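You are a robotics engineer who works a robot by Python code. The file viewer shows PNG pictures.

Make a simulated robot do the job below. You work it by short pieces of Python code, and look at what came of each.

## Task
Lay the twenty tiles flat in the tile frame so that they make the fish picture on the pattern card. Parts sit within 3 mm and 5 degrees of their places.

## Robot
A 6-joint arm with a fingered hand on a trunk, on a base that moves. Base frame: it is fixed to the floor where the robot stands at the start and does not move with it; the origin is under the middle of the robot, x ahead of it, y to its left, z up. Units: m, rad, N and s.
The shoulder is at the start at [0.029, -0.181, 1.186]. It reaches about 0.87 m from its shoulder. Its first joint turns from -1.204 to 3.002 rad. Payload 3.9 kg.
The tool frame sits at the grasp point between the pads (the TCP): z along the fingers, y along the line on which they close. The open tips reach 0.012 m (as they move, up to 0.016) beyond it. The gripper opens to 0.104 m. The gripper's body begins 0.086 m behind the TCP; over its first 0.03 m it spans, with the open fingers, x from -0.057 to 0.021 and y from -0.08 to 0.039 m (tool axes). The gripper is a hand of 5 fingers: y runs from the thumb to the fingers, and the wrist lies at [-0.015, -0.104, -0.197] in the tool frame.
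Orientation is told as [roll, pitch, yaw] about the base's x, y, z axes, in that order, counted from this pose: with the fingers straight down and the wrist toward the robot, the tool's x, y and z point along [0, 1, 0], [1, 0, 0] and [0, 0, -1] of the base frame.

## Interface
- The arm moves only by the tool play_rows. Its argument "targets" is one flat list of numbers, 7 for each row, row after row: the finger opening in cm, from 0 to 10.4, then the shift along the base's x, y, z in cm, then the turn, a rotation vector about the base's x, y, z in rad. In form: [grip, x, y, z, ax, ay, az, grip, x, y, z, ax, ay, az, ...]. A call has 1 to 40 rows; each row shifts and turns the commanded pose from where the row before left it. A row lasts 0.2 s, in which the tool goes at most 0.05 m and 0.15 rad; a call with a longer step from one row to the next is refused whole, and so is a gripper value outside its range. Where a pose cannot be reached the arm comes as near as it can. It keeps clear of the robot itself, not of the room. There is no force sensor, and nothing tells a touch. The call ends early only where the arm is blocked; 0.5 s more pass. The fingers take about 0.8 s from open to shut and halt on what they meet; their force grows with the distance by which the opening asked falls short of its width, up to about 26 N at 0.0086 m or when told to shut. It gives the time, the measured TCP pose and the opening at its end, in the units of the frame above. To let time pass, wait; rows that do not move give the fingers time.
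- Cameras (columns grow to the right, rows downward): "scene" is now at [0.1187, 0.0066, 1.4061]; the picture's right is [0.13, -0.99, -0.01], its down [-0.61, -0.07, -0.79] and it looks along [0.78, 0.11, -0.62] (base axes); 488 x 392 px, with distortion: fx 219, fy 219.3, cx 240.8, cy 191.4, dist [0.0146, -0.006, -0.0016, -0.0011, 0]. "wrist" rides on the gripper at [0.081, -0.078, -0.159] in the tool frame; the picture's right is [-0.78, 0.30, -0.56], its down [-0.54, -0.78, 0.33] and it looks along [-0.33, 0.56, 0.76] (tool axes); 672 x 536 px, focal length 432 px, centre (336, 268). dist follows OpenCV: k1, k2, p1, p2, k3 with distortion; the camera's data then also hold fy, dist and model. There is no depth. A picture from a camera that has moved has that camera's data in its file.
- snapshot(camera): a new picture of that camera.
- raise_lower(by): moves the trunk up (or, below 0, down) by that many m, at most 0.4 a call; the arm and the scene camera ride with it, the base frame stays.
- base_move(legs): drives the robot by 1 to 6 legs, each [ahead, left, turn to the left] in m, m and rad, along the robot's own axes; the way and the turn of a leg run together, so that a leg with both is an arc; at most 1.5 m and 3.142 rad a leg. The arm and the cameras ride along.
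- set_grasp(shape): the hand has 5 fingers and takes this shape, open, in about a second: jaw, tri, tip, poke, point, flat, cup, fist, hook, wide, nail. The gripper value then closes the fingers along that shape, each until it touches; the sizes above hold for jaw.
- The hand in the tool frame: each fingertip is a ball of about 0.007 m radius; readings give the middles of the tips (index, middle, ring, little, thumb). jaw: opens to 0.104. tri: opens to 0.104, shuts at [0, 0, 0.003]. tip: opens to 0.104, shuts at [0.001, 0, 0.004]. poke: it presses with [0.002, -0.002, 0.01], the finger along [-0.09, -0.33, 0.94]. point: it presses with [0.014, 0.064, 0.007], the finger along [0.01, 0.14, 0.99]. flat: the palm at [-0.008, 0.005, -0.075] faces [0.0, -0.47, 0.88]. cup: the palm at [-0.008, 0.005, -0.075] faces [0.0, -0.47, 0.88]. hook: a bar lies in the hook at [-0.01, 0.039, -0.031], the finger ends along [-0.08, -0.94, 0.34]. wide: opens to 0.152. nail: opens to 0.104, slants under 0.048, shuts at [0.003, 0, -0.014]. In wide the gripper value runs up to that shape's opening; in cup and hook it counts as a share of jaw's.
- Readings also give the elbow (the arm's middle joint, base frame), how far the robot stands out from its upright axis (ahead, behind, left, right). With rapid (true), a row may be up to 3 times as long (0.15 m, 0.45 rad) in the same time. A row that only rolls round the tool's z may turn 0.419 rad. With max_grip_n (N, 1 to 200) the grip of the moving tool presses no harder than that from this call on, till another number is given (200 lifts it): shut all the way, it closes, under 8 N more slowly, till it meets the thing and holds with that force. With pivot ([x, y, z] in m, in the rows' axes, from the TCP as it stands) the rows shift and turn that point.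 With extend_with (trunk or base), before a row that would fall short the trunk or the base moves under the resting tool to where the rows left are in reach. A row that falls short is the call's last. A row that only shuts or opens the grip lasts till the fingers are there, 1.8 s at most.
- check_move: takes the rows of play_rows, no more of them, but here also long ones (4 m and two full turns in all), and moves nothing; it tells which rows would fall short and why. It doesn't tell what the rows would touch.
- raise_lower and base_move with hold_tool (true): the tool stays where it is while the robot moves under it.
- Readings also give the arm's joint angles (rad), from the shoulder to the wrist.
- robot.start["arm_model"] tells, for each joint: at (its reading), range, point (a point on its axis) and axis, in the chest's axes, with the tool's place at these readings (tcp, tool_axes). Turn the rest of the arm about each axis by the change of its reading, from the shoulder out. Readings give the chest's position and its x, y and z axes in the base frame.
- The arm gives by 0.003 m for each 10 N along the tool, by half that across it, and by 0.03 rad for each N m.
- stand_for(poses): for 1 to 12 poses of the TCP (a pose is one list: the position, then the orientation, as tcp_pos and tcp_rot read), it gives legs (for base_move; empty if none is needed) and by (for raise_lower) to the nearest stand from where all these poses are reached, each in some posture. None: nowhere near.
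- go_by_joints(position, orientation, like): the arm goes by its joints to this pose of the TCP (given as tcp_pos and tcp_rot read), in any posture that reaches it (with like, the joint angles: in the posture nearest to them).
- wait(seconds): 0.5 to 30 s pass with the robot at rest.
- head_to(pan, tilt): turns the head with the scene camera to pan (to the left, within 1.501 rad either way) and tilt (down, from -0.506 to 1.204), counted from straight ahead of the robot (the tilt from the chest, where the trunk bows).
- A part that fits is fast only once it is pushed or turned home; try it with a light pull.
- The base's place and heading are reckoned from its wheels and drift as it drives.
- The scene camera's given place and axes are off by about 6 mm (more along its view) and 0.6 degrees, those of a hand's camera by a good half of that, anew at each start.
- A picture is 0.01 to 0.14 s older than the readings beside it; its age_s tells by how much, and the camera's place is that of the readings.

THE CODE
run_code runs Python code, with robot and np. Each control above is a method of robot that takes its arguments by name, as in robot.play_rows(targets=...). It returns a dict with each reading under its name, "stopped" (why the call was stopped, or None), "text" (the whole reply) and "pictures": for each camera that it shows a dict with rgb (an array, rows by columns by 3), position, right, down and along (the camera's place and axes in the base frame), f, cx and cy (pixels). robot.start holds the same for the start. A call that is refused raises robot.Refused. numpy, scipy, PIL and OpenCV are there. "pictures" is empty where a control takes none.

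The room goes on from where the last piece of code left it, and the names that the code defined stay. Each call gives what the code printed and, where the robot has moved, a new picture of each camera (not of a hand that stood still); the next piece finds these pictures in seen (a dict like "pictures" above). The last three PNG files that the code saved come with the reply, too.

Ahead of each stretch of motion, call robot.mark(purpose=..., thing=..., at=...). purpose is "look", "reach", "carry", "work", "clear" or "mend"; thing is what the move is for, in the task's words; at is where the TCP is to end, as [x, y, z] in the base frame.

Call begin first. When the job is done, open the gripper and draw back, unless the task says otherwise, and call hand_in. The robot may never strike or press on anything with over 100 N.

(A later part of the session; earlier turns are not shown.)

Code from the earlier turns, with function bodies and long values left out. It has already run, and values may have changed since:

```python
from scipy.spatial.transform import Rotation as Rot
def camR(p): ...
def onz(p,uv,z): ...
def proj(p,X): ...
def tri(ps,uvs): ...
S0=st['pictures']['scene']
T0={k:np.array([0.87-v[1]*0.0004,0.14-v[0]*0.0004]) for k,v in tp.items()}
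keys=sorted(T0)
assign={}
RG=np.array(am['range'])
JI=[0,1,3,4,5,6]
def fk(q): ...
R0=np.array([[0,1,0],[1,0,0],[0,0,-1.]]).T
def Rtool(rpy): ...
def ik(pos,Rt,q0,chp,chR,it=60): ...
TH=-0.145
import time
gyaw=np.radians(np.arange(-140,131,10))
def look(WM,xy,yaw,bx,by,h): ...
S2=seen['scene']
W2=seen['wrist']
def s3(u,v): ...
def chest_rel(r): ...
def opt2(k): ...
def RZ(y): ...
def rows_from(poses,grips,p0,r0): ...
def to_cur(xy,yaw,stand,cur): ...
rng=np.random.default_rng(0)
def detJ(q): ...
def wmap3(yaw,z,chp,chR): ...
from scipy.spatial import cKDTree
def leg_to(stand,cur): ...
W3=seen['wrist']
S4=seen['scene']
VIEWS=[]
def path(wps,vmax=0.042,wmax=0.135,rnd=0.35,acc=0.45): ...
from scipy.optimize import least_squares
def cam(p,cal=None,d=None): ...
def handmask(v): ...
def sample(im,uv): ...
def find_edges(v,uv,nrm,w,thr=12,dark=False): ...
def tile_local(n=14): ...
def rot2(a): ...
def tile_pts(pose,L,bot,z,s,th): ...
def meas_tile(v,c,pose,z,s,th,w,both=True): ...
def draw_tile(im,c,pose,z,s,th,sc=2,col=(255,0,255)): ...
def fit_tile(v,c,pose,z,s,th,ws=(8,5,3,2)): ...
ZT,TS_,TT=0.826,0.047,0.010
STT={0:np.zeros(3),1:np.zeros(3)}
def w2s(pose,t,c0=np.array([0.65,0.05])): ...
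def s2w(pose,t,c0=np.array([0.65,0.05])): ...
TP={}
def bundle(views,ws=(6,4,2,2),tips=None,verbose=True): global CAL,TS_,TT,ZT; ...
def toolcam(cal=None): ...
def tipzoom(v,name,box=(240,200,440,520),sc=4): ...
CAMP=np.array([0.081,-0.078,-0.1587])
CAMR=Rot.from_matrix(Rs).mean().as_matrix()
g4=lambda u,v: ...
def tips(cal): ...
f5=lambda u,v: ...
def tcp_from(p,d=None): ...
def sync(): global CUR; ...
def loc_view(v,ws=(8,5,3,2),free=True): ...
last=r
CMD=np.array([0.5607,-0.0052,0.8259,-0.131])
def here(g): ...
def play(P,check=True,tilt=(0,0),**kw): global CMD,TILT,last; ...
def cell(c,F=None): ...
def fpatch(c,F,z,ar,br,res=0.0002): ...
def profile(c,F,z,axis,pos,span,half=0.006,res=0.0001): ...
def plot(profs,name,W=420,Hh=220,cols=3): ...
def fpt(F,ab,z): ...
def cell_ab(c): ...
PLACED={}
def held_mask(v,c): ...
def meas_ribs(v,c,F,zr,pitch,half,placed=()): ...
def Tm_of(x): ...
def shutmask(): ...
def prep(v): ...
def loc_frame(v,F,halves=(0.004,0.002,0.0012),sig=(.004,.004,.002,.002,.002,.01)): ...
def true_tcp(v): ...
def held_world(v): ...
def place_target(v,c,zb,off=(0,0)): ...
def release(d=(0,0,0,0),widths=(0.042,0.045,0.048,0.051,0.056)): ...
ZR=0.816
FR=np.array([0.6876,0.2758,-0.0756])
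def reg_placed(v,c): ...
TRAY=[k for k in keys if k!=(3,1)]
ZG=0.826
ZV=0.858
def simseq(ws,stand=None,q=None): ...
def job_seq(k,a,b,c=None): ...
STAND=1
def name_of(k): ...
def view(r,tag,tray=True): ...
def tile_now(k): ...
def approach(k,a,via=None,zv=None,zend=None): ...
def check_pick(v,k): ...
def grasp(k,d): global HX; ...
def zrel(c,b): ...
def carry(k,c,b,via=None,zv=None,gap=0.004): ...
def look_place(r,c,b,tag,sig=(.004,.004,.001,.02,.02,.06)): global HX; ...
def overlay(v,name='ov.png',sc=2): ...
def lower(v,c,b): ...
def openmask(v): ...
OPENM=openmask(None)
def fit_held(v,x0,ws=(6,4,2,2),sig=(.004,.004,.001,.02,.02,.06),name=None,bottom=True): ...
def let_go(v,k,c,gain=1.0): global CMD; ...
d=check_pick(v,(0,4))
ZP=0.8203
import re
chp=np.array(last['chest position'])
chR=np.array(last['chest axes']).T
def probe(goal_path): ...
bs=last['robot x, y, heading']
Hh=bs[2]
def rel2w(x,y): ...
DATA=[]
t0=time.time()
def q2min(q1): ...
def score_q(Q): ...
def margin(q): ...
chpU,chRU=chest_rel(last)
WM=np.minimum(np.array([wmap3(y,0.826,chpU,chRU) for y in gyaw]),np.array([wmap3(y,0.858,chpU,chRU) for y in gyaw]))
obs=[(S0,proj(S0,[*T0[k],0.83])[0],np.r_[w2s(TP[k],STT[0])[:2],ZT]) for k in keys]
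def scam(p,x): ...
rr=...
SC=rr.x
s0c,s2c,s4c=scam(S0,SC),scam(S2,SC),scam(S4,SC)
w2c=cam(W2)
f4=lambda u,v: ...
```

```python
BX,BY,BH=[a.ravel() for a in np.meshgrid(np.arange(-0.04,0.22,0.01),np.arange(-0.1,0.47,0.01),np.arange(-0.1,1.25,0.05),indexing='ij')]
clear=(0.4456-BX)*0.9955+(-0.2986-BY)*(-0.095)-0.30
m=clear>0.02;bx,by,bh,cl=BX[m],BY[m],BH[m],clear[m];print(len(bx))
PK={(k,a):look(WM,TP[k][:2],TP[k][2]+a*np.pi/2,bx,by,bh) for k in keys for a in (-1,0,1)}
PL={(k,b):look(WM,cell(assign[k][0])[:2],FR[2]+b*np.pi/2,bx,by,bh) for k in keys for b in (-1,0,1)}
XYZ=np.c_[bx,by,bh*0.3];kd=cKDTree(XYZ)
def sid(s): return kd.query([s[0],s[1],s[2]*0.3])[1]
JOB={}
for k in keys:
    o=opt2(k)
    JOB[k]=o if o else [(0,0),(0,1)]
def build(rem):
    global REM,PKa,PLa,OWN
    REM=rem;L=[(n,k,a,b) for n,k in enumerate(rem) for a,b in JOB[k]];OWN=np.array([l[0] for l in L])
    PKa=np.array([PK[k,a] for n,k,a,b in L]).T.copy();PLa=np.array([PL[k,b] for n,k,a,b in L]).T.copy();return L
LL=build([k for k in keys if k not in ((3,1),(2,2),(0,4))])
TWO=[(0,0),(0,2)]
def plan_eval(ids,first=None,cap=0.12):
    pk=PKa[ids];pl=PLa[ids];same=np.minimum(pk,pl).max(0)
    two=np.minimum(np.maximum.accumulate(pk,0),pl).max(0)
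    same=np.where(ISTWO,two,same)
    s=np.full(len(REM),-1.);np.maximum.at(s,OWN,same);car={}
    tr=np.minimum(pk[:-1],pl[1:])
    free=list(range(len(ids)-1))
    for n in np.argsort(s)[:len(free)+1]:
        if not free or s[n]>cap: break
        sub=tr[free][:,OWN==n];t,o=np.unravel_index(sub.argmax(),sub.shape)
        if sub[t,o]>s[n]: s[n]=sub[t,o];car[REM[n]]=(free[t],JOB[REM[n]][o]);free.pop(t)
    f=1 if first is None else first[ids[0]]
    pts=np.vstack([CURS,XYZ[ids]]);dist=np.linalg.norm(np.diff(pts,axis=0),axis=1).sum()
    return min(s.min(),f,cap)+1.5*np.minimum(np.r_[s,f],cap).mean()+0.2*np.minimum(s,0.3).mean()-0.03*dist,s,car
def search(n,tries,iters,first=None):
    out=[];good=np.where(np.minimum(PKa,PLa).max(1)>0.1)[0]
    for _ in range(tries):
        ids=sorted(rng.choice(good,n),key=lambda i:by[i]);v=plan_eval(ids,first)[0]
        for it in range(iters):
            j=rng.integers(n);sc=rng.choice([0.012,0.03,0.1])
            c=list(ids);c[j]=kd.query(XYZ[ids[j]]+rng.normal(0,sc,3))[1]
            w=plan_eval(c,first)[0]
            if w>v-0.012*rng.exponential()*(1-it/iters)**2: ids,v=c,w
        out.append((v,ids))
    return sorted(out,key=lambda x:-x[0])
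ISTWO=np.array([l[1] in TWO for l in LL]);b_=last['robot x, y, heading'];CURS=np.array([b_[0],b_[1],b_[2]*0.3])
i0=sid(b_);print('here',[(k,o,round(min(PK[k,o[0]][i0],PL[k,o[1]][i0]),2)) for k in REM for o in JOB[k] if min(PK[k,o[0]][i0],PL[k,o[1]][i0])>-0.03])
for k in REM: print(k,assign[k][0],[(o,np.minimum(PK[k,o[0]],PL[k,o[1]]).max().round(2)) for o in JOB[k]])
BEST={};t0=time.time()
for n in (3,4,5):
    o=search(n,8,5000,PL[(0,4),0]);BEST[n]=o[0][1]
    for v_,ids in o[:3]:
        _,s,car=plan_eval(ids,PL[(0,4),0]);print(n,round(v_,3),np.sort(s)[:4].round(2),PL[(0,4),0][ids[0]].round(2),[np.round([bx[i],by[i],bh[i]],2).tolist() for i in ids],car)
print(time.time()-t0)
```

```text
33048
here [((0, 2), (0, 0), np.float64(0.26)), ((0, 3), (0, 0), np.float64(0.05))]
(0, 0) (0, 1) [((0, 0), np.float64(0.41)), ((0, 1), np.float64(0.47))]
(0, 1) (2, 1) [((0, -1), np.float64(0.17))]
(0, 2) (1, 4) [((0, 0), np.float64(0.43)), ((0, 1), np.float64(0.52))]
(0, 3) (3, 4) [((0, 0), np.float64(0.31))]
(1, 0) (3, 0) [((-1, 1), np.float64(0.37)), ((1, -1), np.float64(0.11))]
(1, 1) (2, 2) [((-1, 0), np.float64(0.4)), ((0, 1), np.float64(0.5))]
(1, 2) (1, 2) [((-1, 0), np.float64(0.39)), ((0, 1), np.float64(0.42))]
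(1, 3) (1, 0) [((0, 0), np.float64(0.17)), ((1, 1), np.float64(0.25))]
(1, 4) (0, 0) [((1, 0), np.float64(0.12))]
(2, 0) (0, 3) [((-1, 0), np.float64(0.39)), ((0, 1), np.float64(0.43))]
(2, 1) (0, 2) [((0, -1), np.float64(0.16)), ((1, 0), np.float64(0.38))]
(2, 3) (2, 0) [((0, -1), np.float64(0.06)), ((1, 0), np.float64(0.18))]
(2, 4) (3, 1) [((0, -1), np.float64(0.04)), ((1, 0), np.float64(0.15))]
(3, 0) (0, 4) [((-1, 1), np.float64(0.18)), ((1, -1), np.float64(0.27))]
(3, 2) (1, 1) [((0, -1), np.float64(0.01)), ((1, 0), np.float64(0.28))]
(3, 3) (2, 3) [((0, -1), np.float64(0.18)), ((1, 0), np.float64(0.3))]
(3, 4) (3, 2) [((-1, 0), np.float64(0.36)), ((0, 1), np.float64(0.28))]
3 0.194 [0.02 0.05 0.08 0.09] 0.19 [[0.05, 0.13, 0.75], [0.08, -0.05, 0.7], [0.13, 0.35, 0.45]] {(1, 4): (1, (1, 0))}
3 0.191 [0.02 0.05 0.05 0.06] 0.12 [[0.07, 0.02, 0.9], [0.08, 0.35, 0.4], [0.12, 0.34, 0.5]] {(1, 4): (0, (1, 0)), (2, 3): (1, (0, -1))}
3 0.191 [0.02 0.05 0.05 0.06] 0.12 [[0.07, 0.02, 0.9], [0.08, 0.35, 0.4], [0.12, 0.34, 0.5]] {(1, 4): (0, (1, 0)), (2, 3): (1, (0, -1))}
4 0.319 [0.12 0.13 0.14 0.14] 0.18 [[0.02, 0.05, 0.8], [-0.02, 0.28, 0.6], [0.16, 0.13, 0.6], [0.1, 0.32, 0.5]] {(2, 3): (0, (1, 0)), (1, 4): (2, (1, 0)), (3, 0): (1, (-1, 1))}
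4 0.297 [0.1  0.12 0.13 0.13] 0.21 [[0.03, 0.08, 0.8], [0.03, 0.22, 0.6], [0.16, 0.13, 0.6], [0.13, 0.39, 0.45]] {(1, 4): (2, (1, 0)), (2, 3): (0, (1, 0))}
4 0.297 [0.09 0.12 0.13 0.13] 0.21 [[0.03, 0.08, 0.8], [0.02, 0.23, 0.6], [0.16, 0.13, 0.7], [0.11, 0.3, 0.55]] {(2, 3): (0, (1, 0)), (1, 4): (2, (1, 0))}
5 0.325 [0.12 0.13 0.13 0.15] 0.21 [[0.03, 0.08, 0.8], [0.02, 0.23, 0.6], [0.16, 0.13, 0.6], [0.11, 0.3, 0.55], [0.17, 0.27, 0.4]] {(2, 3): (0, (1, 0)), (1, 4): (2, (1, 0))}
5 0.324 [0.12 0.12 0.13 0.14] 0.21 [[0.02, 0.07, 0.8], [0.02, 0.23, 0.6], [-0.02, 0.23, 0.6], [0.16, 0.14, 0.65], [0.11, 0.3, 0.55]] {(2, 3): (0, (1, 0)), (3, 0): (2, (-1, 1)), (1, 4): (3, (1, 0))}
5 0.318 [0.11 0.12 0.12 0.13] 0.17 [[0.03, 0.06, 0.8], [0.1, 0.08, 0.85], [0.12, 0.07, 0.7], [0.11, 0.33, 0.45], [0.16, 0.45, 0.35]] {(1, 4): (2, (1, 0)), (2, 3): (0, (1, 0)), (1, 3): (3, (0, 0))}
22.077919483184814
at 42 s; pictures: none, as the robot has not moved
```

```python
FRW=FR.copy();C0=np.array([0.65,0.05])
RAIL=(np.array([0.795,-0.375,1.078]),np.array([0.853,0.24,1.08]))
def segd(p,a,b):
    t=np.clip((p-a)@(b-a)/((b-a)@(b-a)),0,1);return np.linalg.norm(p-a-t*(b-a))
CARD=(np.array([0.62,0.463,0.82]),np.array([0.765,0.44,1.075]))
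def clearance(q,chp,chR):
    t,R,ax,pts=fk(q);w=lambda x:chp+chR@x;foot=pts[4]-0.0618*ax[4];Rt=chR@R;tcp=w(t)
    camp=tcp+Rt@(CAMP-0.012*CAMR[2])
    S=[(w(pts[4]),0.05,'wrist'),(w(foot),0.052,'wrist2'),(camp,0.033,'cam'),(tcp+Rt@[-0.018,-0.02,-0.10],0.058,'palm'),(w(pts[5]),0.04,'flange'),(tcp+Rt@[-0.01,0.035,-0.06],0.03,'knuckle'),(w(0.6*foot+0.4*pts[2]),0.04,'fore')]
    o={'rail':(1,''),'wall':(1,''),'card':(1,'')}
    for p,r,n in S:
        o['rail']=min(o['rail'],(segd(p,*RAIL)-r-0.009,n));o['wall']=min(o['wall'],((0.901+0.093*p[1]-p[0])*0.996-r,n))
        o['card']=min(o['card'],(min(segd(p,CARD[0]+s*np.array([0.04,0.4,0]),CARD[1]+s*np.array([0.04,0.4,0])) for s in (0,.1,.2,.3))-r,n))
    return o
def sim(P,r,stand=None):
    chp=np.array(r['chest position']);chR=np.array(r['chest axes']).T;q=np.array(r['joint angles']);o=[];cl_={}
    for w in P:
        q2,e=ik(w[:3],Rtool([0,0,w[3]]),q,chp,chR,it=20);o.append((e,margin(q2),detJ(q2),np.abs(q2-q).max()));q=q2
        for k,c in clearance(q,chp,chR).items(): cl_[k]=min(cl_.get(k,(1,'')),c)
    o=np.array(o);global SIMCL;SIMCL=min(c[0] for c in cl_.values())
    return 'ik err %.4f, margin %.2f, det %.4f, max dq %.2f | '%(o[:,0].max(),o[:,1].min(),o[:,2].max(),o[:,3].max())+' '.join('%s %.3f(%s)'%(k,*c) for k,c in cl_.items())
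def drive(stand):
    """stand is given in the world; returns after updating the commanded pose"""
    global last,CMD,STAND
    b0=np.array(last['robot x, y, heading']);s=w2s(np.array(stand,float),STT[STAND])
    r=robot.base_move(legs=[leg_to(s,b0)]);last=r;b1=np.array(r['robot x, y, heading']);r['pictures']['wrist']=sync()
    CMD=np.r_[b1[:2]+rot2(b1[2]-b0[2])@(CMD[:2]-b0[:2]),CMD[2],CMD[3]+b1[2]-b0[2]]
    STT[STAND+1]=STT[STAND].copy();STAND+=1
    e=CUR[1].as_euler('xyz');print('base',b1,'stopped',r['stopped'],'t',r['time'],'read-cmd',((CUR[0]-CMD[:3])*1000).round(1),(e-[0,0,CMD[3]]).round(3),'w',r['grip_width'],r['stands out'])
    if r['stopped']: raise RuntimeError(r['text'])
    return r
def before_drive(pose,stand):
    """the pose now that the base move turns into the given pose"""
    b0=np.array(last['robot x, y, heading']);s=w2s(np.array(stand,float),STT[STAND])
    xy,y=to_cur(pose[:2],pose[3],s,b0);return np.r_[xy,pose[2],y]
def reanchor(v,gain=1.0,rot=1.0):
    """move the scene estimate so that this view's correction vanishes"""
    global FR
    p,Rt=true_tcp(v);pr,_=tcp_from(v['p']);th=-v['d'][5]*gain*rot;sh=(pr-p)[:2]*gain;t=STT[STAND]
    c=C0+t[:2];c2=p[:2]+rot2(th)@(c-p[:2])+sh
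    STT[STAND]=np.r_[c2-C0,t[2]+th];FR=w2s(FRW,STT[STAND]);print('scene offset',STT[STAND])
S2_=(0.02,0.055,0.8)
def hover_pose(c,b,z):
    cc=cell(c);y=cc[2]+b*np.pi/2+HX[5];o=(Rtool([0,0,y])@np.r_[HX[:2],0])[:2];return np.r_[cc[:2]-o,z,y]
hp=hover_pose((3,3),0,ZV);pre=before_drive(hp,S2_);print(hp,pre)
P=path([here(0),[CMD[0],CMD[1],ZV,CMD[3],0,0.3],[*pre,0,1]]);print(sim(P,last))
robot.mark(purpose='carry',thing=name_of((0,4)),at=[float(hp[0]),float(hp[1]),0.83])
r=play(P);r=drive(S2_)
v=view(r,'high33',tray=False);HX=fit_held(v,HX,sig=(.004,.004,.001,.02,.02,.06));loc_frame(v,FR,halves=(0.010,0.005,0.002,0.0012),sig=(.01,.01,.002,.002,.002,.02));overlay(v)
```

```text
[ 0.6084  0.2314  0.858  -0.0693] [ 0.6514  0.1531  0.858  -0.2273]
ik err 0.0000, margin 0.18, det -0.0102, max dq 0.14 | rail 0.070(palm) wall 0.042(knuckle) card 0.201(cam)
stopped None t 46.2 n 15 pos [0.6502 0.1548 0.8586] err mm [-1.2  1.7  0.6] rot err [-0.001  0.002  0.004] w 0.0416 tips [[9.2, 27.0, 4.2], [-8.4, 29.1, 4.0], [-0.2, -31.0, 3.7]]
base [0.017  0.0522 0.796 ] stopped None t 47.9 read-cmd [ 0.6  6.3 -0.1] [-0.003  0.001  0.009] w 0.0416 [0.588, 0.315, 0.297, 0.357]
held mm [-0.64 -1.27  3.83] deg [-0.29 -0.47 -0.26] n 163 inl 161 med 0.13
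frame fit d [ 0.1 -2.   0.4  0.4 -1.1 -0.1] n 38 med 0.05
at 48 s; pictures: scene, wrist, ov.png
```

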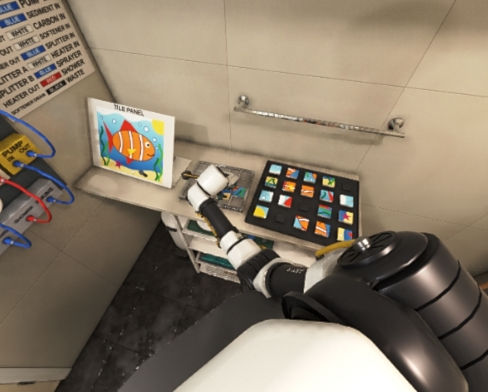

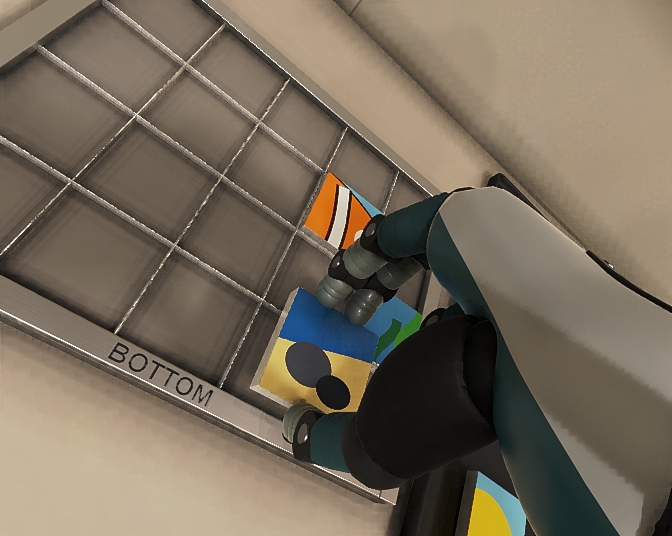

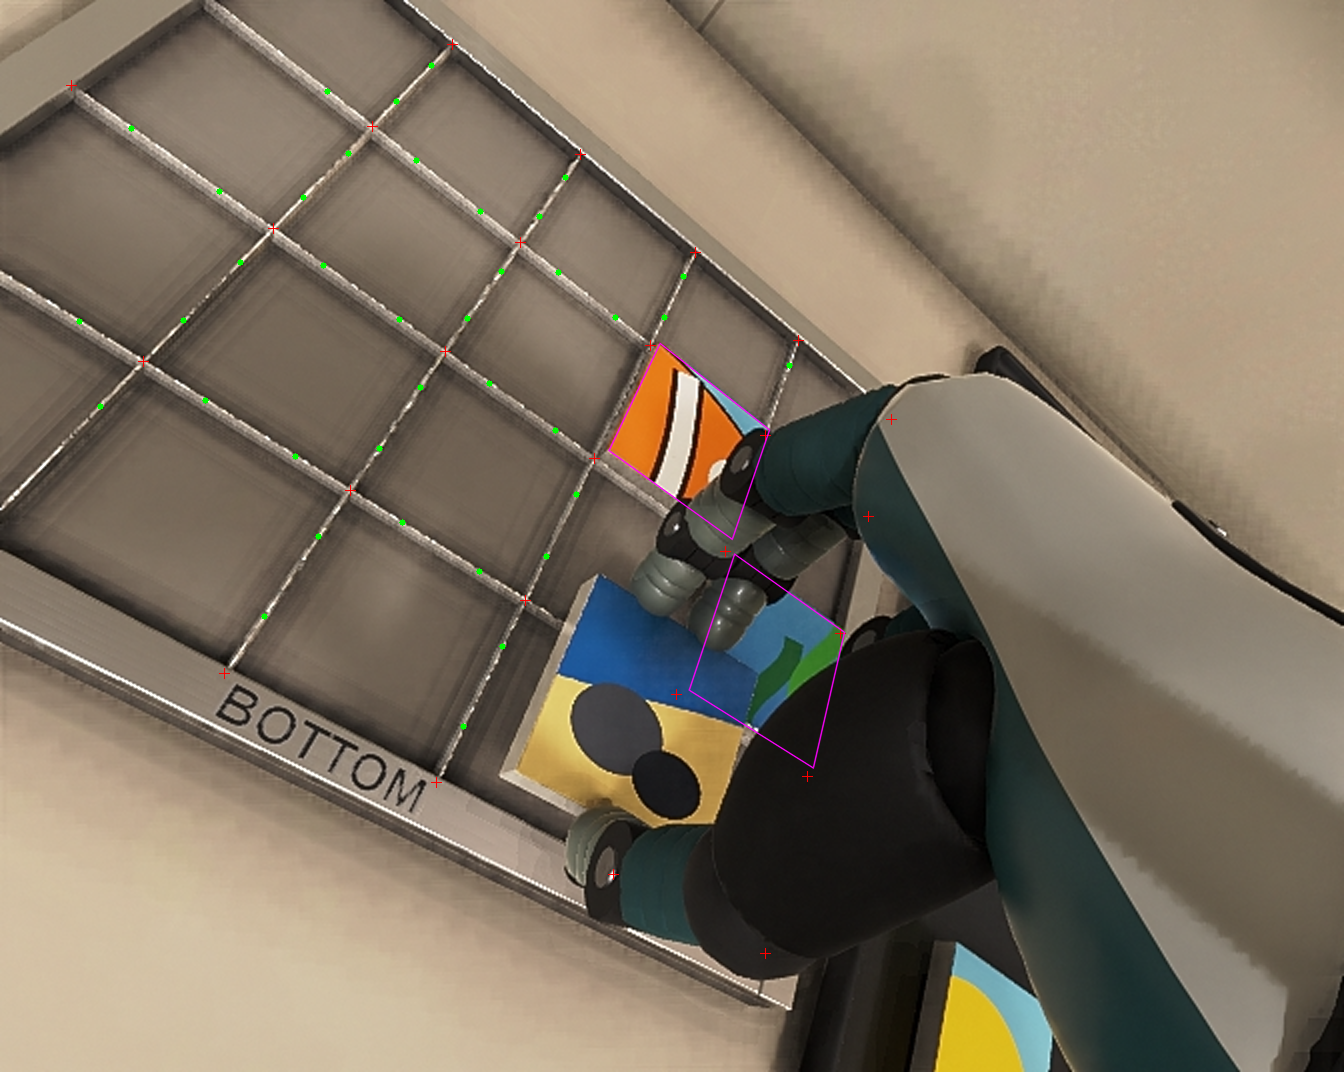

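```python
def rebase(v,gain=1.0):
    global CMD
    p,Rt=true_tcp(v);e=Rot.from_matrix(Rt@R0.T).as_euler('xyz');CMD=CMD+gain*(np.r_[p,e[2]]-CMD)
def zrel(c,b):
    nb=[(c[0]-1,c[1]),(c[0]+1,c[1])] if b==0 else [(c[0],c[1]-1),(c[0],c[1]+1)]
    z=ZR
    for n in nb:
        if n in PLACED: z=max(z,ZP)
        elif not(0<=n[0]<4 and 0<=n[1]<5): z=max(z,ZR+0.0022)
    return z+0.0004+0.0117-(HX[2]+TT)
def descend(k,c,b,gap=0.004):
    hp=hover_pose(c,b,ZP+gap+TT+HX[2])
    P=path([here(0),[hp[0],hp[1],hp[2]+0.4*(CMD[2]-hp[2]),hp[3],0,0.4],[*hp,0,0.2]])
    r=play(P);return look_place(r,c,b,'over')
reanchor(v,0.5,0);loc_frame(v,FR);rebase(v)
v=descend((0,4),(3,3),0);v=lower(v,(3,3),0)
```

```text
scene offset [-0.0001  0.001   0.    ]
frame fit d [-0.1 -1.   0.4  0.4 -1.1 -0.1] n 38 med 0.05
stopped None t 49.0 n 4 pos [0.6089 0.2337 0.8376] err mm [0.1 1.4 1. ] rot err [-0.001  0.005 -0.002] w 0.0416 tips [[9.2, 27.0, 4.2], [-8.4, 29.1, 4.0], [-0.2, -31.0, 3.7]]
held mm [-0.63 -3.76  3.83] deg [ 0.38 -0.38 -0.09] n 148 inl 145 med 0.13
frame fit d [-0.2 -1.1 -0.2 -0.3 -1.6  0.1] n 35 med 0.07
correction mm [ 2.4  -0.4  -7.24] yaw 0.0052 true-cmd [0.2 0.2 0.9]
stopped None t 50.0 n 3 pos [0.6119 0.2343 0.8297] err mm [0.7 2.4 0.4] rot err [ 0.    -0.003  0.002] w 0.0415 tips [[9.2, 27.0, 4.2], [-8.4, 29.1, 4.0], [-0.2, -31.0, 3.7]]
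held mm [-0.61 -3.74  3.84] deg [ 0.41 -0.38  0.1 ] n 130 inl 130 med 0.13
frame fit d [ 0.4 -1.9  0.3 -0.6 -0.8 -0.3] n 32 med 0.05
correction mm [-1.1  -0.07  0.18] yaw -0.0004 true-cmd [1.2 0.3 0.8]
at 50 s; pictures: scene, wrist, held.png
```

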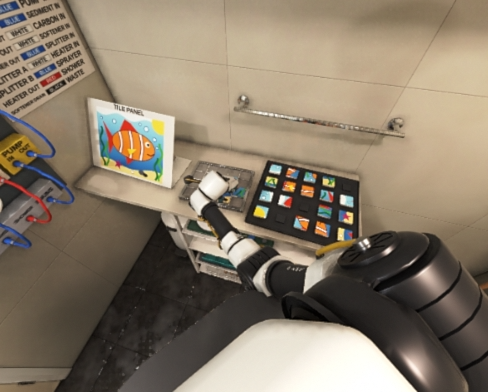

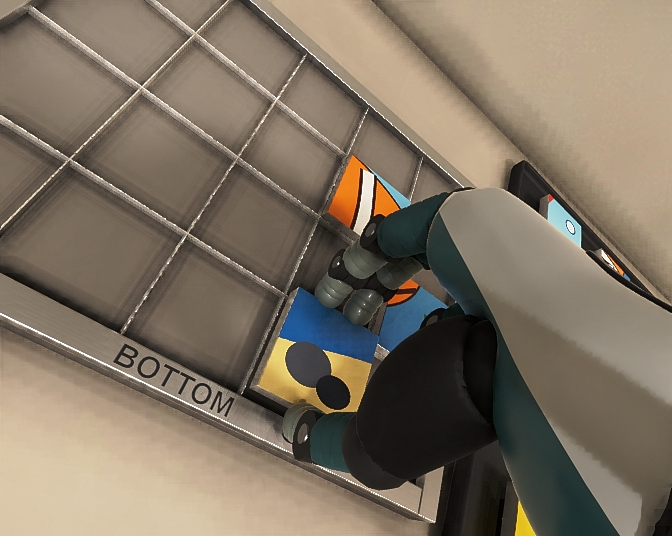

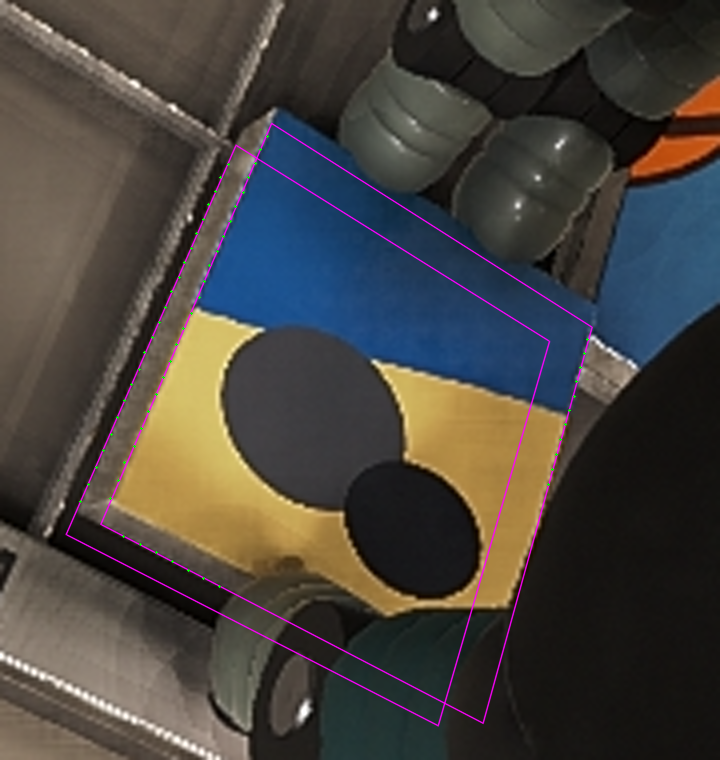

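```python
HX=[u for u in VIEWS if u['tag']=='high33'][0]['hx']
def look_place(r,c,b,tag,sig=(.004,.004,.001,.02,.02,.06)):
    global HX
    v=view(r,tag+'%d%d'%c,tray=False);x=fit_held(v,HX,ws=(2,2,1.5),sig=sig,name='held.png');loc_frame(v,FR)
    if np.abs(x-HX)[:3].max()>0.001: print('!! held pose changed',(x-HX)*1000)
    if tag=='over': HX=x
    v['g']=place_target(v,c,zrel(c,b));return v
x=fit_held(v,HX,ws=(2,2,1.5),sig=(.004,.004,.0004,.01,.01,.06));loc_frame(v,FR);v['g']=place_target(v,(3,3),zrel((3,3),0))
v=lower(v,(3,3),0)
```

```text
held mm [-0.65 -1.27  3.94] deg [-0.28 -0.48 -0.31] n 164 inl 161 med 0.15
frame fit d [ 0.4 -1.9  0.3 -0.6 -0.8 -0.3] n 32 med 0.05
correction mm [-3.63  0.17  0.27] yaw -0.0075 true-cmd [1.2 0.3 0.8]
stopped None t 50.5 n 1 pos [0.6089 0.2339 0.8296] err mm [ 1.3  1.7 -0.1] rot err [-0.001 -0.001  0.   ] w 0.0416 tips [[9.2, 27.0, 4.2], [-8.4, 29.1, 4.0], [-0.2, -31.0, 3.7]]
held mm [-0.64 -1.28  3.91] deg [-0.39 -0.49 -0.29] n 164 inl 153 med 0.15
frame fit d [-0.7 -1.6  0.1 -0.2  0.1  0.4] n 33 med 0.05
correction mm [0.54 0.19 0.72] yaw 0.0008 true-cmd [0.6 0.1 0. ]
at 50 s; pictures: scene, wrist, held.png
```

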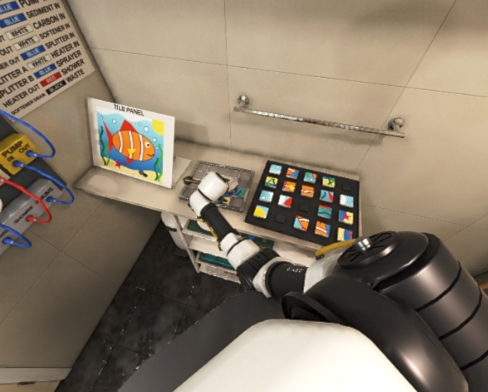

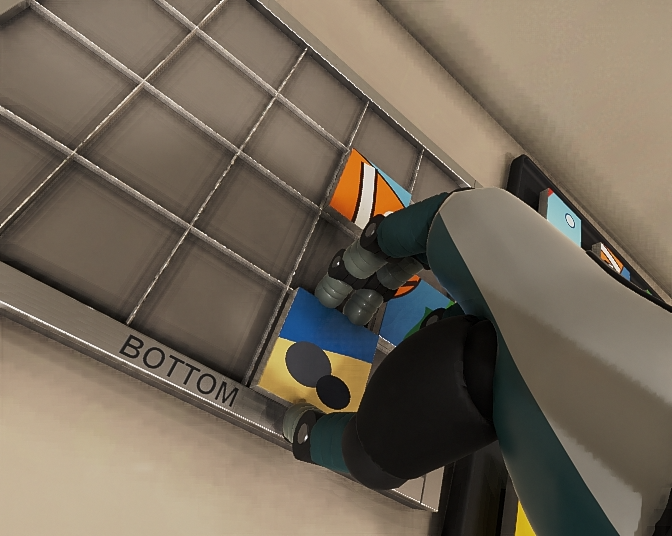

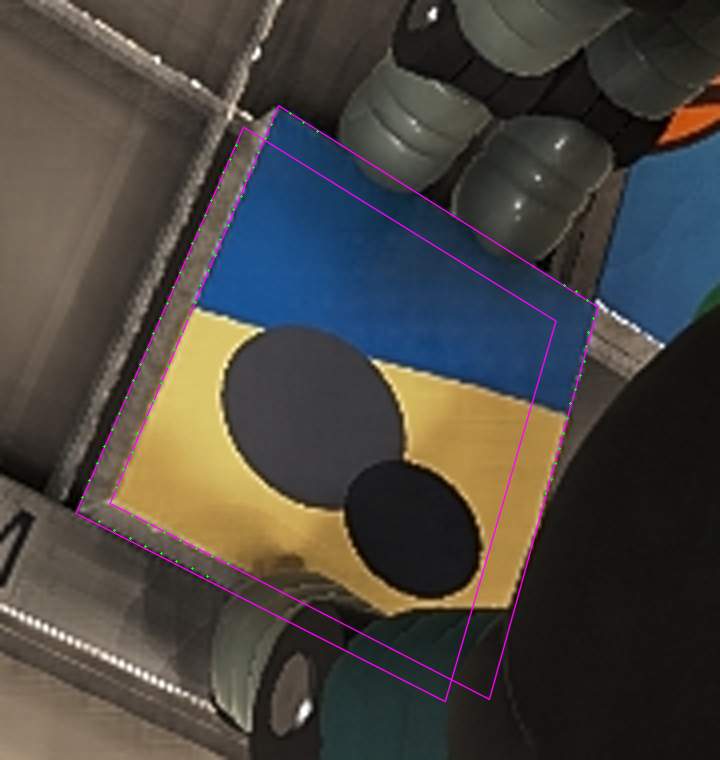

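```python
v2=let_go(v,(0,4),(3,3))
```

```text
stopped None t 52.3 n 5 pos [0.6091 0.234  0.8296] err mm [0.9 1.7 0. ] rot err [-0.    -0.001 -0.   ] w 0.056 tips [[9.2, 33.6, 4.1], [-9.0, 35.0, 4.2], [-0.3, -35.4, 2.9]]
frame fit d [-1.  -1.6  0.2 -0.2 -0.2 -0.4] n 34 med 0.05
held mm [-0.81 -0.58  9.48] deg [ 0.27  0.2  -0.58] n 160 inl 159 med 0.1
placed (3, 3) off mm [-0.02 -0.24] yaw deg 0.2 top z 0.8204 tilt deg [ 0.16 -0.19]
at 52 s; pictures: scene, wrist, held.png
```

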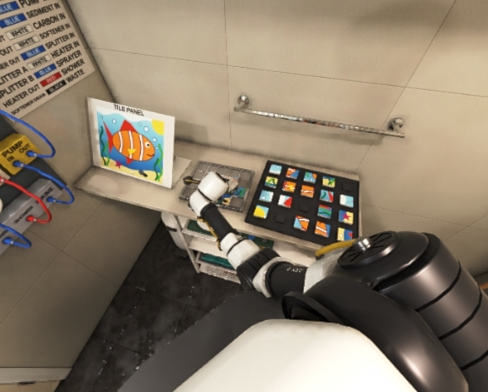

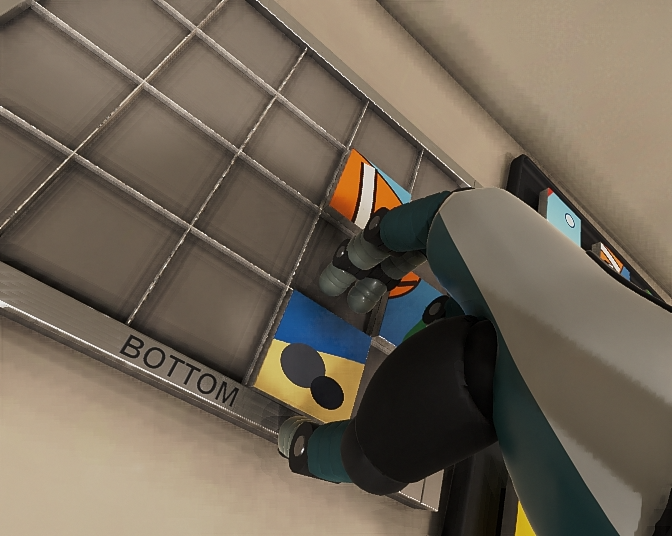

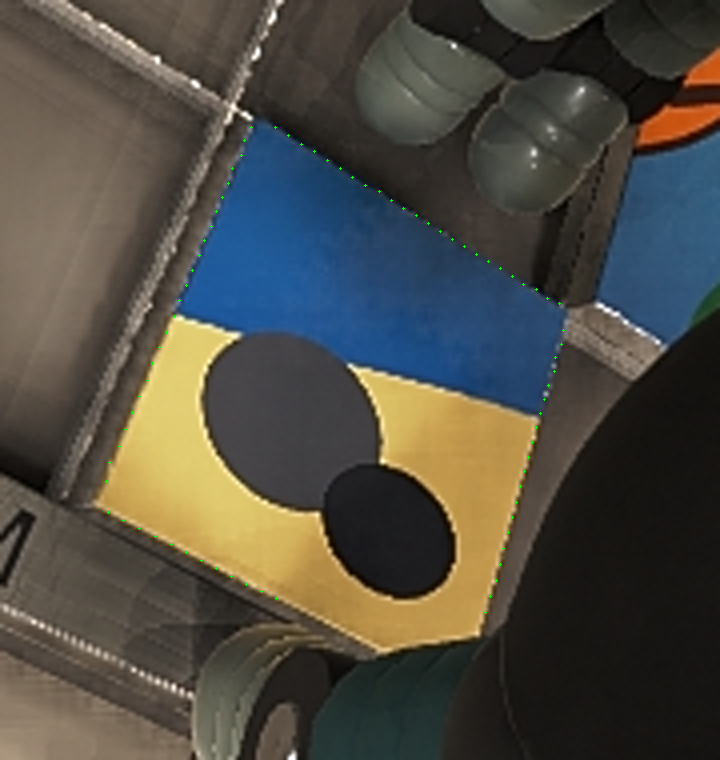

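```python
def job_seq(k,a,b,c=None):
    t=tile_now(k);cc=cell(assign[k][0] if c is None else c);ya=t[2]+a*np.pi/2;yb=cc[2]+b*np.pi/2
    return [[t[0],t[1],ZG,ya],[t[0],t[1],ZV,ya],[cc[0],cc[1],ZV,yb],[cc[0],cc[1],ZG+0.004,yb]]
def table(stand=None):
    for k in TRAY:
        o=[(o,simseq(job_seq(k,*o),stand)) for o in JOB[k]];o=[x for x in o if x[1]!='no']
        if o: print(k,assign[k],o)
table()
t=tile_now((2,3));print('pick (2,3) +90',simseq([[t[0],t[1],ZG,t[2]+np.pi/2],[t[0],t[1],ZV,t[2]+np.pi/2]]))
LL=build([k for k in TRAY if k not in ((0,3),(2,4))]);ISTWO=np.array([l[1] in TWO for l in LL])
b_=last['robot x, y, heading'];CURS=np.array([b_[0],b_[1],b_[2]*0.3]);i0=sid(b_)
def search2(n,tries,iters,init=None):
    out=[];good=np.where(np.minimum(PKa,PLa).max(1)>0.1)[0]
    for tr in range(tries):
        ids=[i0]+(list(rng.choice(good,n)) if init is None or tr%2 else [sid(s) for s in init]);v=plan_eval(ids)[0]
        for it in range(iters):
            j=1+rng.integers(n);sc=rng.choice([0.012,0.03,0.1])
            c=list(ids);c[j]=kd.query(XYZ[ids[j]]+rng.normal(0,sc,3))[1]
            w=plan_eval(c)[0]
            if w>v-0.012*rng.exponential()*(1-it/iters)**2: ids,v=c,w
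        out.append((v,ids))
    out.sort(key=lambda x:-x[0])
    for v_,ids in out[:4]:
        _,s,car=plan_eval(ids);print(n,round(v_,3),np.sort(s)[:4].round(2),[np.round([bx[i],by[i],bh[i]],2).tolist() for i in ids],car)
    return out[0][1]
def detail(ids):
    for k in REM: print(k,assign[k][0],[[(o,float(min(PK[k,o[0]][i],PL[k,o[1]][i]).round(2))) for o in JOB[k] if min(PK[k,o[0]][i],PL[k,o[1]][i])>0.03] for i in ids])
i2=search2(2,10,4000);i3=search2(3,14,5000,[(0.16,0.13,0.6),(0.10,0.32,0.5),(0.0,0.28,0.6)]);detail(i3)
```

```text
(0, 2) ((1, 4), 2) [((0, 0), 'm0.36 det-0.017 el0.88 dq0.19')]
(0, 3) ((3, 4), 0) [((0, 0), 'm0.30 det-0.013 el0.94 dq0.19')]
(2, 4) ((3, 1), 3) [((1, 0), 'm0.16 det-0.002 el0.58 dq0.86')]
(3, 4) ((3, 2), 1) [((-1, 0), 'm0.11 det-0.009 el0.91 dq0.24')]
pick (2,3) +90 m0.53 det-0.009 el1.21 dq0.22
2 0.131 [-0.01 -0.01  0.    0.04] [[0.02, 0.05, 0.8], [0.08, -0.05, 0.7], [0.12, 0.37, 0.4]] {(1, 4): (1, (1, 0))}
2 0.131 [-0.01 -0.01  0.    0.04] [[0.02, 0.05, 0.8], [0.08, -0.05, 0.7], [0.12, 0.37, 0.4]] {(1, 4): (1, (1, 0))}
2 0.131 [-0.01 -0.01  0.    0.04] [[0.02, 0.05, 0.8], [0.08, -0.05, 0.7], [0.12, 0.37, 0.4]] {(1, 4): (1, (1, 0))}
2 0.131 [-0.01 -0.01  0.    0.04] [[0.02, 0.05, 0.8], [0.08, -0.05, 0.7], [0.12, 0.37, 0.4]] {(1, 4): (1, (1, 0))}
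3 0.324 [0.12 0.12 0.12 0.15] [[0.02, 0.05, 0.8], [0.02, 0.31, 0.5], [0.16, 0.14, 0.65], [0.12, 0.33, 0.5]] {(2, 3): (0, (1, 0)), (1, 4): (2, (1, 0)), (3, 0): (1, (-1, 1))}
3 0.312 [0.11 0.12 0.12 0.12] [[0.02, 0.05, 0.8], [0.15, 0.12, 0.75], [0.12, 0.25, 0.65], [0.04, 0.27, 0.55]] {(2, 3): (2, (1, 0)), (3, 0): (1, (1, -1)), (2, 1): (0, (1, 0))}
3 0.3 [0.1  0.12 0.15 0.15] [[0.02, 0.05, 0.8], [0.03, 0.22, 0.6], [0.16, 0.13, 0.6], [0.13, 0.38, 0.45]] {(2, 3): (0, (1, 0)), (1, 4): (2, (1, 0))}
3 0.3 [0.1  0.12 0.14 0.15] [[0.02, 0.05, 0.8], [0.03, 0.23, 0.6], [0.16, 0.13, 0.6], [0.13, 0.38, 0.45]] {(2, 3): (0, (1, 0)), (1, 4): (2, (1, 0))}
(0, 0) (0, 1) [[], [], [((0, 0), 0.09), ((0, 1), 0.28)], [((0, 0), 0.33), ((0, 1), 0.03)]]
(0, 1) (2, 1) [[], [], [], [((0, -1), 0.12)]]
(0, 2) (1, 4) [[((0, 0), 0.26)], [], [((0, 0), 0.11), ((0, 1), 0.3)], [((0, 0), 0.07), ((0, 1), 0.07)]]
(1, 0) (3, 0) [[], [], [], [((-1, 1), 0.28)]]
(1, 1) (2, 2) [[], [((0, 1), 0.17)], [((0, 1), 0.35)], [((-1, 0), 0.13), ((0, 1), 0.26)]]
(1, 2) (1, 2) [[], [], [((0, 1), 0.12)], [((-1, 0), 0.28), ((0, 1), 0.13)]]
(1, 3) (1, 0) [[], [], [((1, 1), 0.19)], [((0, 0), 0.06)]]
(1, 4) (0, 0) [[], [], [((1, 0), 0.05)], []]
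(2, 0) (0, 3) [[], [((-1, 0), 0.12)], [((0, 1), 0.25)], [((-1, 0), 0.11), ((0, 1), 0.15)]]
(2, 1) (0, 2) [[], [], [((1, 0), 0.05)], [((1, 0), 0.31)]]
(2, 3) (2, 0) [[], [], [], []]
(3, 0) (0, 4) [[], [], [((1, -1), 0.05)], [((1, -1), 0.06)]]
(3, 2) (1, 1) [[], [((1, 0), 0.21)], [], []]
(3, 3) (2, 3) [[], [], [], [((1, 0), 0.16)]]
(3, 4) (3, 2) [[], [((-1, 0), 0.29)], [], []]
at 52 s; pictures: none, as the robot has not moved
```

```python
t=tile_now((2,4))
for z in (0.826,0.84,0.85,0.858): print(z,simseq([[t[0],t[1],z,t[2]+np.pi/2],[t[0],t[1]+0.001,z,t[2]+np.pi/2]]))
for dy in (0.04,0.08,0.15,0.25):
    for f in (0.05,0.2,0.4): print(dy,f,simseq([[t[0],t[1]+dy,0.855,t[2]+np.pi/2*(1-f)],[t[0],t[1]+dy+0.001,0.855,t[2]+np.pi/2*(1-f)]]),end=' | ')
    print()
t=tile_now((0,2));cc=cell((1,4))
for ped in ((3,1),(2,2)):
    pp=tile_now(ped)
    for p_ in (-1,0,1):
        s1=simseq([[t[0],t[1],ZG,t[2]],[t[0],t[1],ZV,t[2]],[pp[0],pp[1],ZV,TH+p_*np.pi/2],[pp[0],pp[1],ZG,TH+p_*np.pi/2]])
        for a in (-1,0,1):
            for b in (-1,0,1):
                if (p_+b-a)%4==2: print(ped,p_,s1,a,b,simseq([[pp[0],pp[1],ZG,TH+a*np.pi/2],[pp[0],pp[1],ZV,TH+a*np.pi/2],[cc[0],cc[1],ZV,cc[2]+b*np.pi/2],[cc[0],cc[1],0.83,cc[2]+b*np.pi/2]]))
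def check_pick(v,k):
    prep(v)
    try:
        d,dt,n,e=loc_view(v,ws=(6,4,2,2));v['d']=d;print('tray fit d',(d*1000).round(1),n,round(e,2))
    except Exception as ex: print('tray fit failed',ex)
    p,Rt=true_tcp(v);t=tile_now(k);e=Rot.from_matrix(Rt@R0.T).as_euler('xyz');dy=(t[2]-e[2]+np.pi/4)%(np.pi/2)-np.pi/4
    d=np.r_[t[:2]-p[:2],ZT+0.0022-p[2],dy];print('pick error mm',(d[:3]*1000).round(1),'yaw',round(dy,3),'tilt',e[:2].round(3),'true-cmd',((p-CMD[:3])*1000).round(1));return d
ZG=0.8252
v=approach((0,3),0);d=check_pick(v,(0,3))
```

```text
0.826 m0.34 det-0.012 el0.83 dq0.01
0.84 m0.37 det-0.011 el0.89 dq0.00
0.85 m0.39 det-0.011 el0.93 dq0.00
0.858 m0.40 det-0.010 el0.96 dq0.00
0.04 0.05 m0.33 det-0.009 el1.14 dq0.00 | 0.04 0.2 no | 0.04 0.4 no | 
0.08 0.05 m0.43 det-0.008 el1.27 dq0.00 | 0.08 0.2 m0.09 det-0.004 el1.33 dq0.01 | 0.08 0.4 no | 
0.15 0.05 m0.66 det-0.007 el1.47 dq0.01 | 0.15 0.2 m0.49 det-0.003 el1.60 dq0.02 | 0.15 0.4 m0.36 det-0.003 el1.68 dq0.01 | 
0.25 0.05 m0.72 det-0.015 el1.58 dq0.00 | 0.25 0.2 m0.76 det-0.013 el1.68 dq0.00 | 0.25 0.4 m0.77 det-0.013 el1.74 dq0.00 | 
(3, 1) -1 no 0 -1 no
(3, 1) -1 no 1 0 m0.36 det-0.010 el0.88 dq0.21
(3, 1) 0 m0.37 det-0.017 el0.90 dq0.24 -1 1 no
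(3, 1) 0 m0.37 det-0.017 el0.90 dq0.24 1 -1 no
(3, 1) 1 m0.37 det-0.009 el0.90 dq0.19 -1 0 no
(3, 1) 1 m0.37 det-0.009 el0.90 dq0.19 0 1 no
(2, 2) -1 m0.07 det-0.017 el0.90 dq0.22 0 -1 no
(2, 2) -1 m0.07 det-0.017 el0.90 dq0.22 1 0 m0.36 det-0.011 el0.88 dq0.29
(2, 2) 0 m0.37 det-0.014 el0.90 dq0.24 -1 1 no
(2, 2) 0 m0.37 det-0.014 el0.90 dq0.24 1 -1 no
(2, 2) 1 m0.37 det-0.010 el0.90 dq0.24 -1 0 m0.07 det-0.029 el0.88 dq0.14
(2, 2) 1 m0.37 det-0.010 el0.90 dq0.24 0 1 no
ik err 0.0000, margin 0.19, det -0.0101, max dq 0.13 | rail 0.068(palm) wall 0.037(knuckle) card 0.180(cam)
stopped None t 56.3 n 17 pos [ 0.7801 -0.1933  0.8258] err mm [0.1 1.6 0.1] rot err [-0.004  0.001  0.   ] w 0.0621 tips [[9.4, 38.3, 4.3], [-9.0, 37.5, 3.9], [-0.4, -37.4, 2.5]]
tray fit d [-0.5 -0.9 -1.7  2.5 -2.1  1.8] 189 0.23
pick error mm [-0.1 -1.3  1.5] yaw -0.002 tilt [-0.001 -0.001] true-cmd [ 0.1  1.3 -1.6]
at 56 s; pictures: scene, wrist
```

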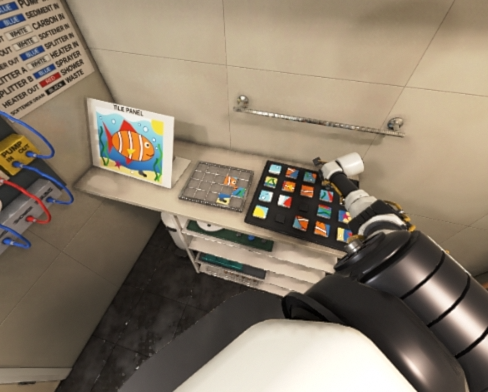

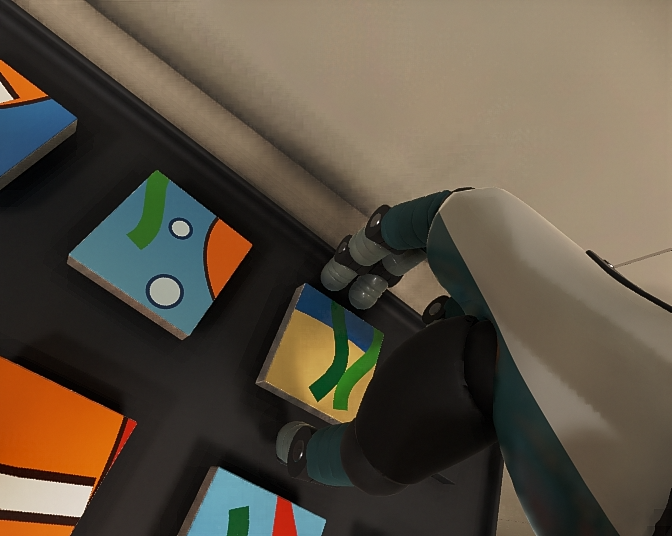

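```python
def check_pick(v,k):
    prep(v)
    try:
        d,dt,n,e=loc_view(v,ws=(6,4,2,2));v['d']=d;print('tray fit d',(d*1000).round(1),n,round(e,2))
    except Exception as ex: print('tray fit failed',ex)
    p,Rt=true_tcp(v);t=tile_now(k);e=Rot.from_matrix(Rt@R0.T).as_euler('xyz');dy=(t[2]-e[2]+np.pi/4)%(np.pi/2)-np.pi/4
    x0=np.r_[Rt.T@(np.r_[t[:2],ZT]-p),0,0,-dy];v['m']=OPENM
    x=fit_held(v,x0,ws=(2.5,2,1.5),sig=(.003,.003,.0007,.01,.01,.03),name='pick.png')
    dd=Rt@(x[:3]-[0,0,0.0024]);d=np.r_[dd,-x[5]]
    print('pick error mm',(d[:3]*1000).round(1),'yaw',round(d[3],3),'(tray: z %.1f)'%(x0[2]*1000),'tilt',e[:2].round(3),'true-cmd',((p-CMD[:3])*1000).round(1));return d
def grasp(k,d):
    global HX
    g=CMD+d
    if np.abs(d[:3]).max()>0.0008: P=np.array([[*g,0.056],[*g,0]])
    else: P=np.array([[*CMD,0]])
    r=play(P,check=False,max_grip_n=8)
    if k in TRAY: TRAY.remove(k)
    v=view(r,'shut%d%d'%k)
    ft=np.array(r['fingertips']);yc=((ft[0,1]+ft[1,1])/2+ft[4,1])/2+0.0007
    best=None
    for dx in (-0.001,0.0,0.001):
        x=fit_held(v,[dx,yc,0.0027,0,0,0],ws=(3,2,1.5),sig=(.004,.004,.002,.02,.02,.06),quiet=True)
        if best is None or v['inl']>best[0]: best=(v['inl'],x)
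    HX=fit_held(v,best[1],ws=(1.5,),sig=(.004,.004,.002,.02,.02,.06),name='shut.png')
    if not 0.039<r['grip_width']<0.047: raise RuntimeError('grip width')
    return v
_fh=fit_held
import io,contextlib
def fit_held(v,x0,quiet=False,**kw):
    b=io.StringIO()
    with contextlib.redirect_stdout(b): x=_fh(v,x0,**kw)
    s=b.getvalue();v['inl']=int(s.split('inl')[1].split()[0])
    if not quiet: print(s.strip())
    return x
d=check_pick(v,(0,3));v=grasp((0,3),d);v=carry((0,3),(3,4),0)
```

```text
tray fit d [-0.5 -0.9 -1.7  2.5 -2.1  1.8] 189 0.23
held mm [-1.34  0.34  1.17] deg [0.05 0.06 0.22] n 192 inl 192 med 0.11
pick error mm [ 0.2 -1.4  1.2] yaw -0.004 (tray: z 0.7) tilt [-0.001 -0.001] true-cmd [ 0.1  1.3 -1.6]
stopped None t 58.4 n 2 pos [ 0.7804 -0.1943  0.8269] err mm [0.2 2.  0. ] rot err [-0.003  0.003  0.003] w 0.0435 tips [[8.1, 28.5, 4.1], [-7.8, 27.9, 4.2], [0.2, -30.0, 2.5]]
held mm [-0.29 -0.29  2.42] deg [-0.57  0.45  0.39] n 161 inl 160 med 0.11
ik err 0.0000, margin 0.28, det -0.0115, max dq 0.14 | rail 0.067(palm) wall 0.037(knuckle) card 0.218(cam)
stopped None t 62.7 n 16 pos [0.606  0.1823 0.8353] err mm [2.  1.  0.1] rot err [0.002 0.    0.002] w 0.0425 tips [[9.8, 29.6, 4.3], [-9.0, 29.6, 4.3], [0.2, -30.0, 2.5]]
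held mm [-0.48  0.08  2.66] deg [ 0.26  0.81 -0.08] n 161 inl 155 med 0.16
frame fit d [-1.9 -0.7  0.4  0.3 -0.1  0.1] n 22 med 0.05
correction mm [-0.5  -0.22 -3.29] yaw -0.0103 true-cmd [0.2 0.3 0.5]
at 63 s; pictures: scene, wrist, pick.png, shut.png, held.png
```

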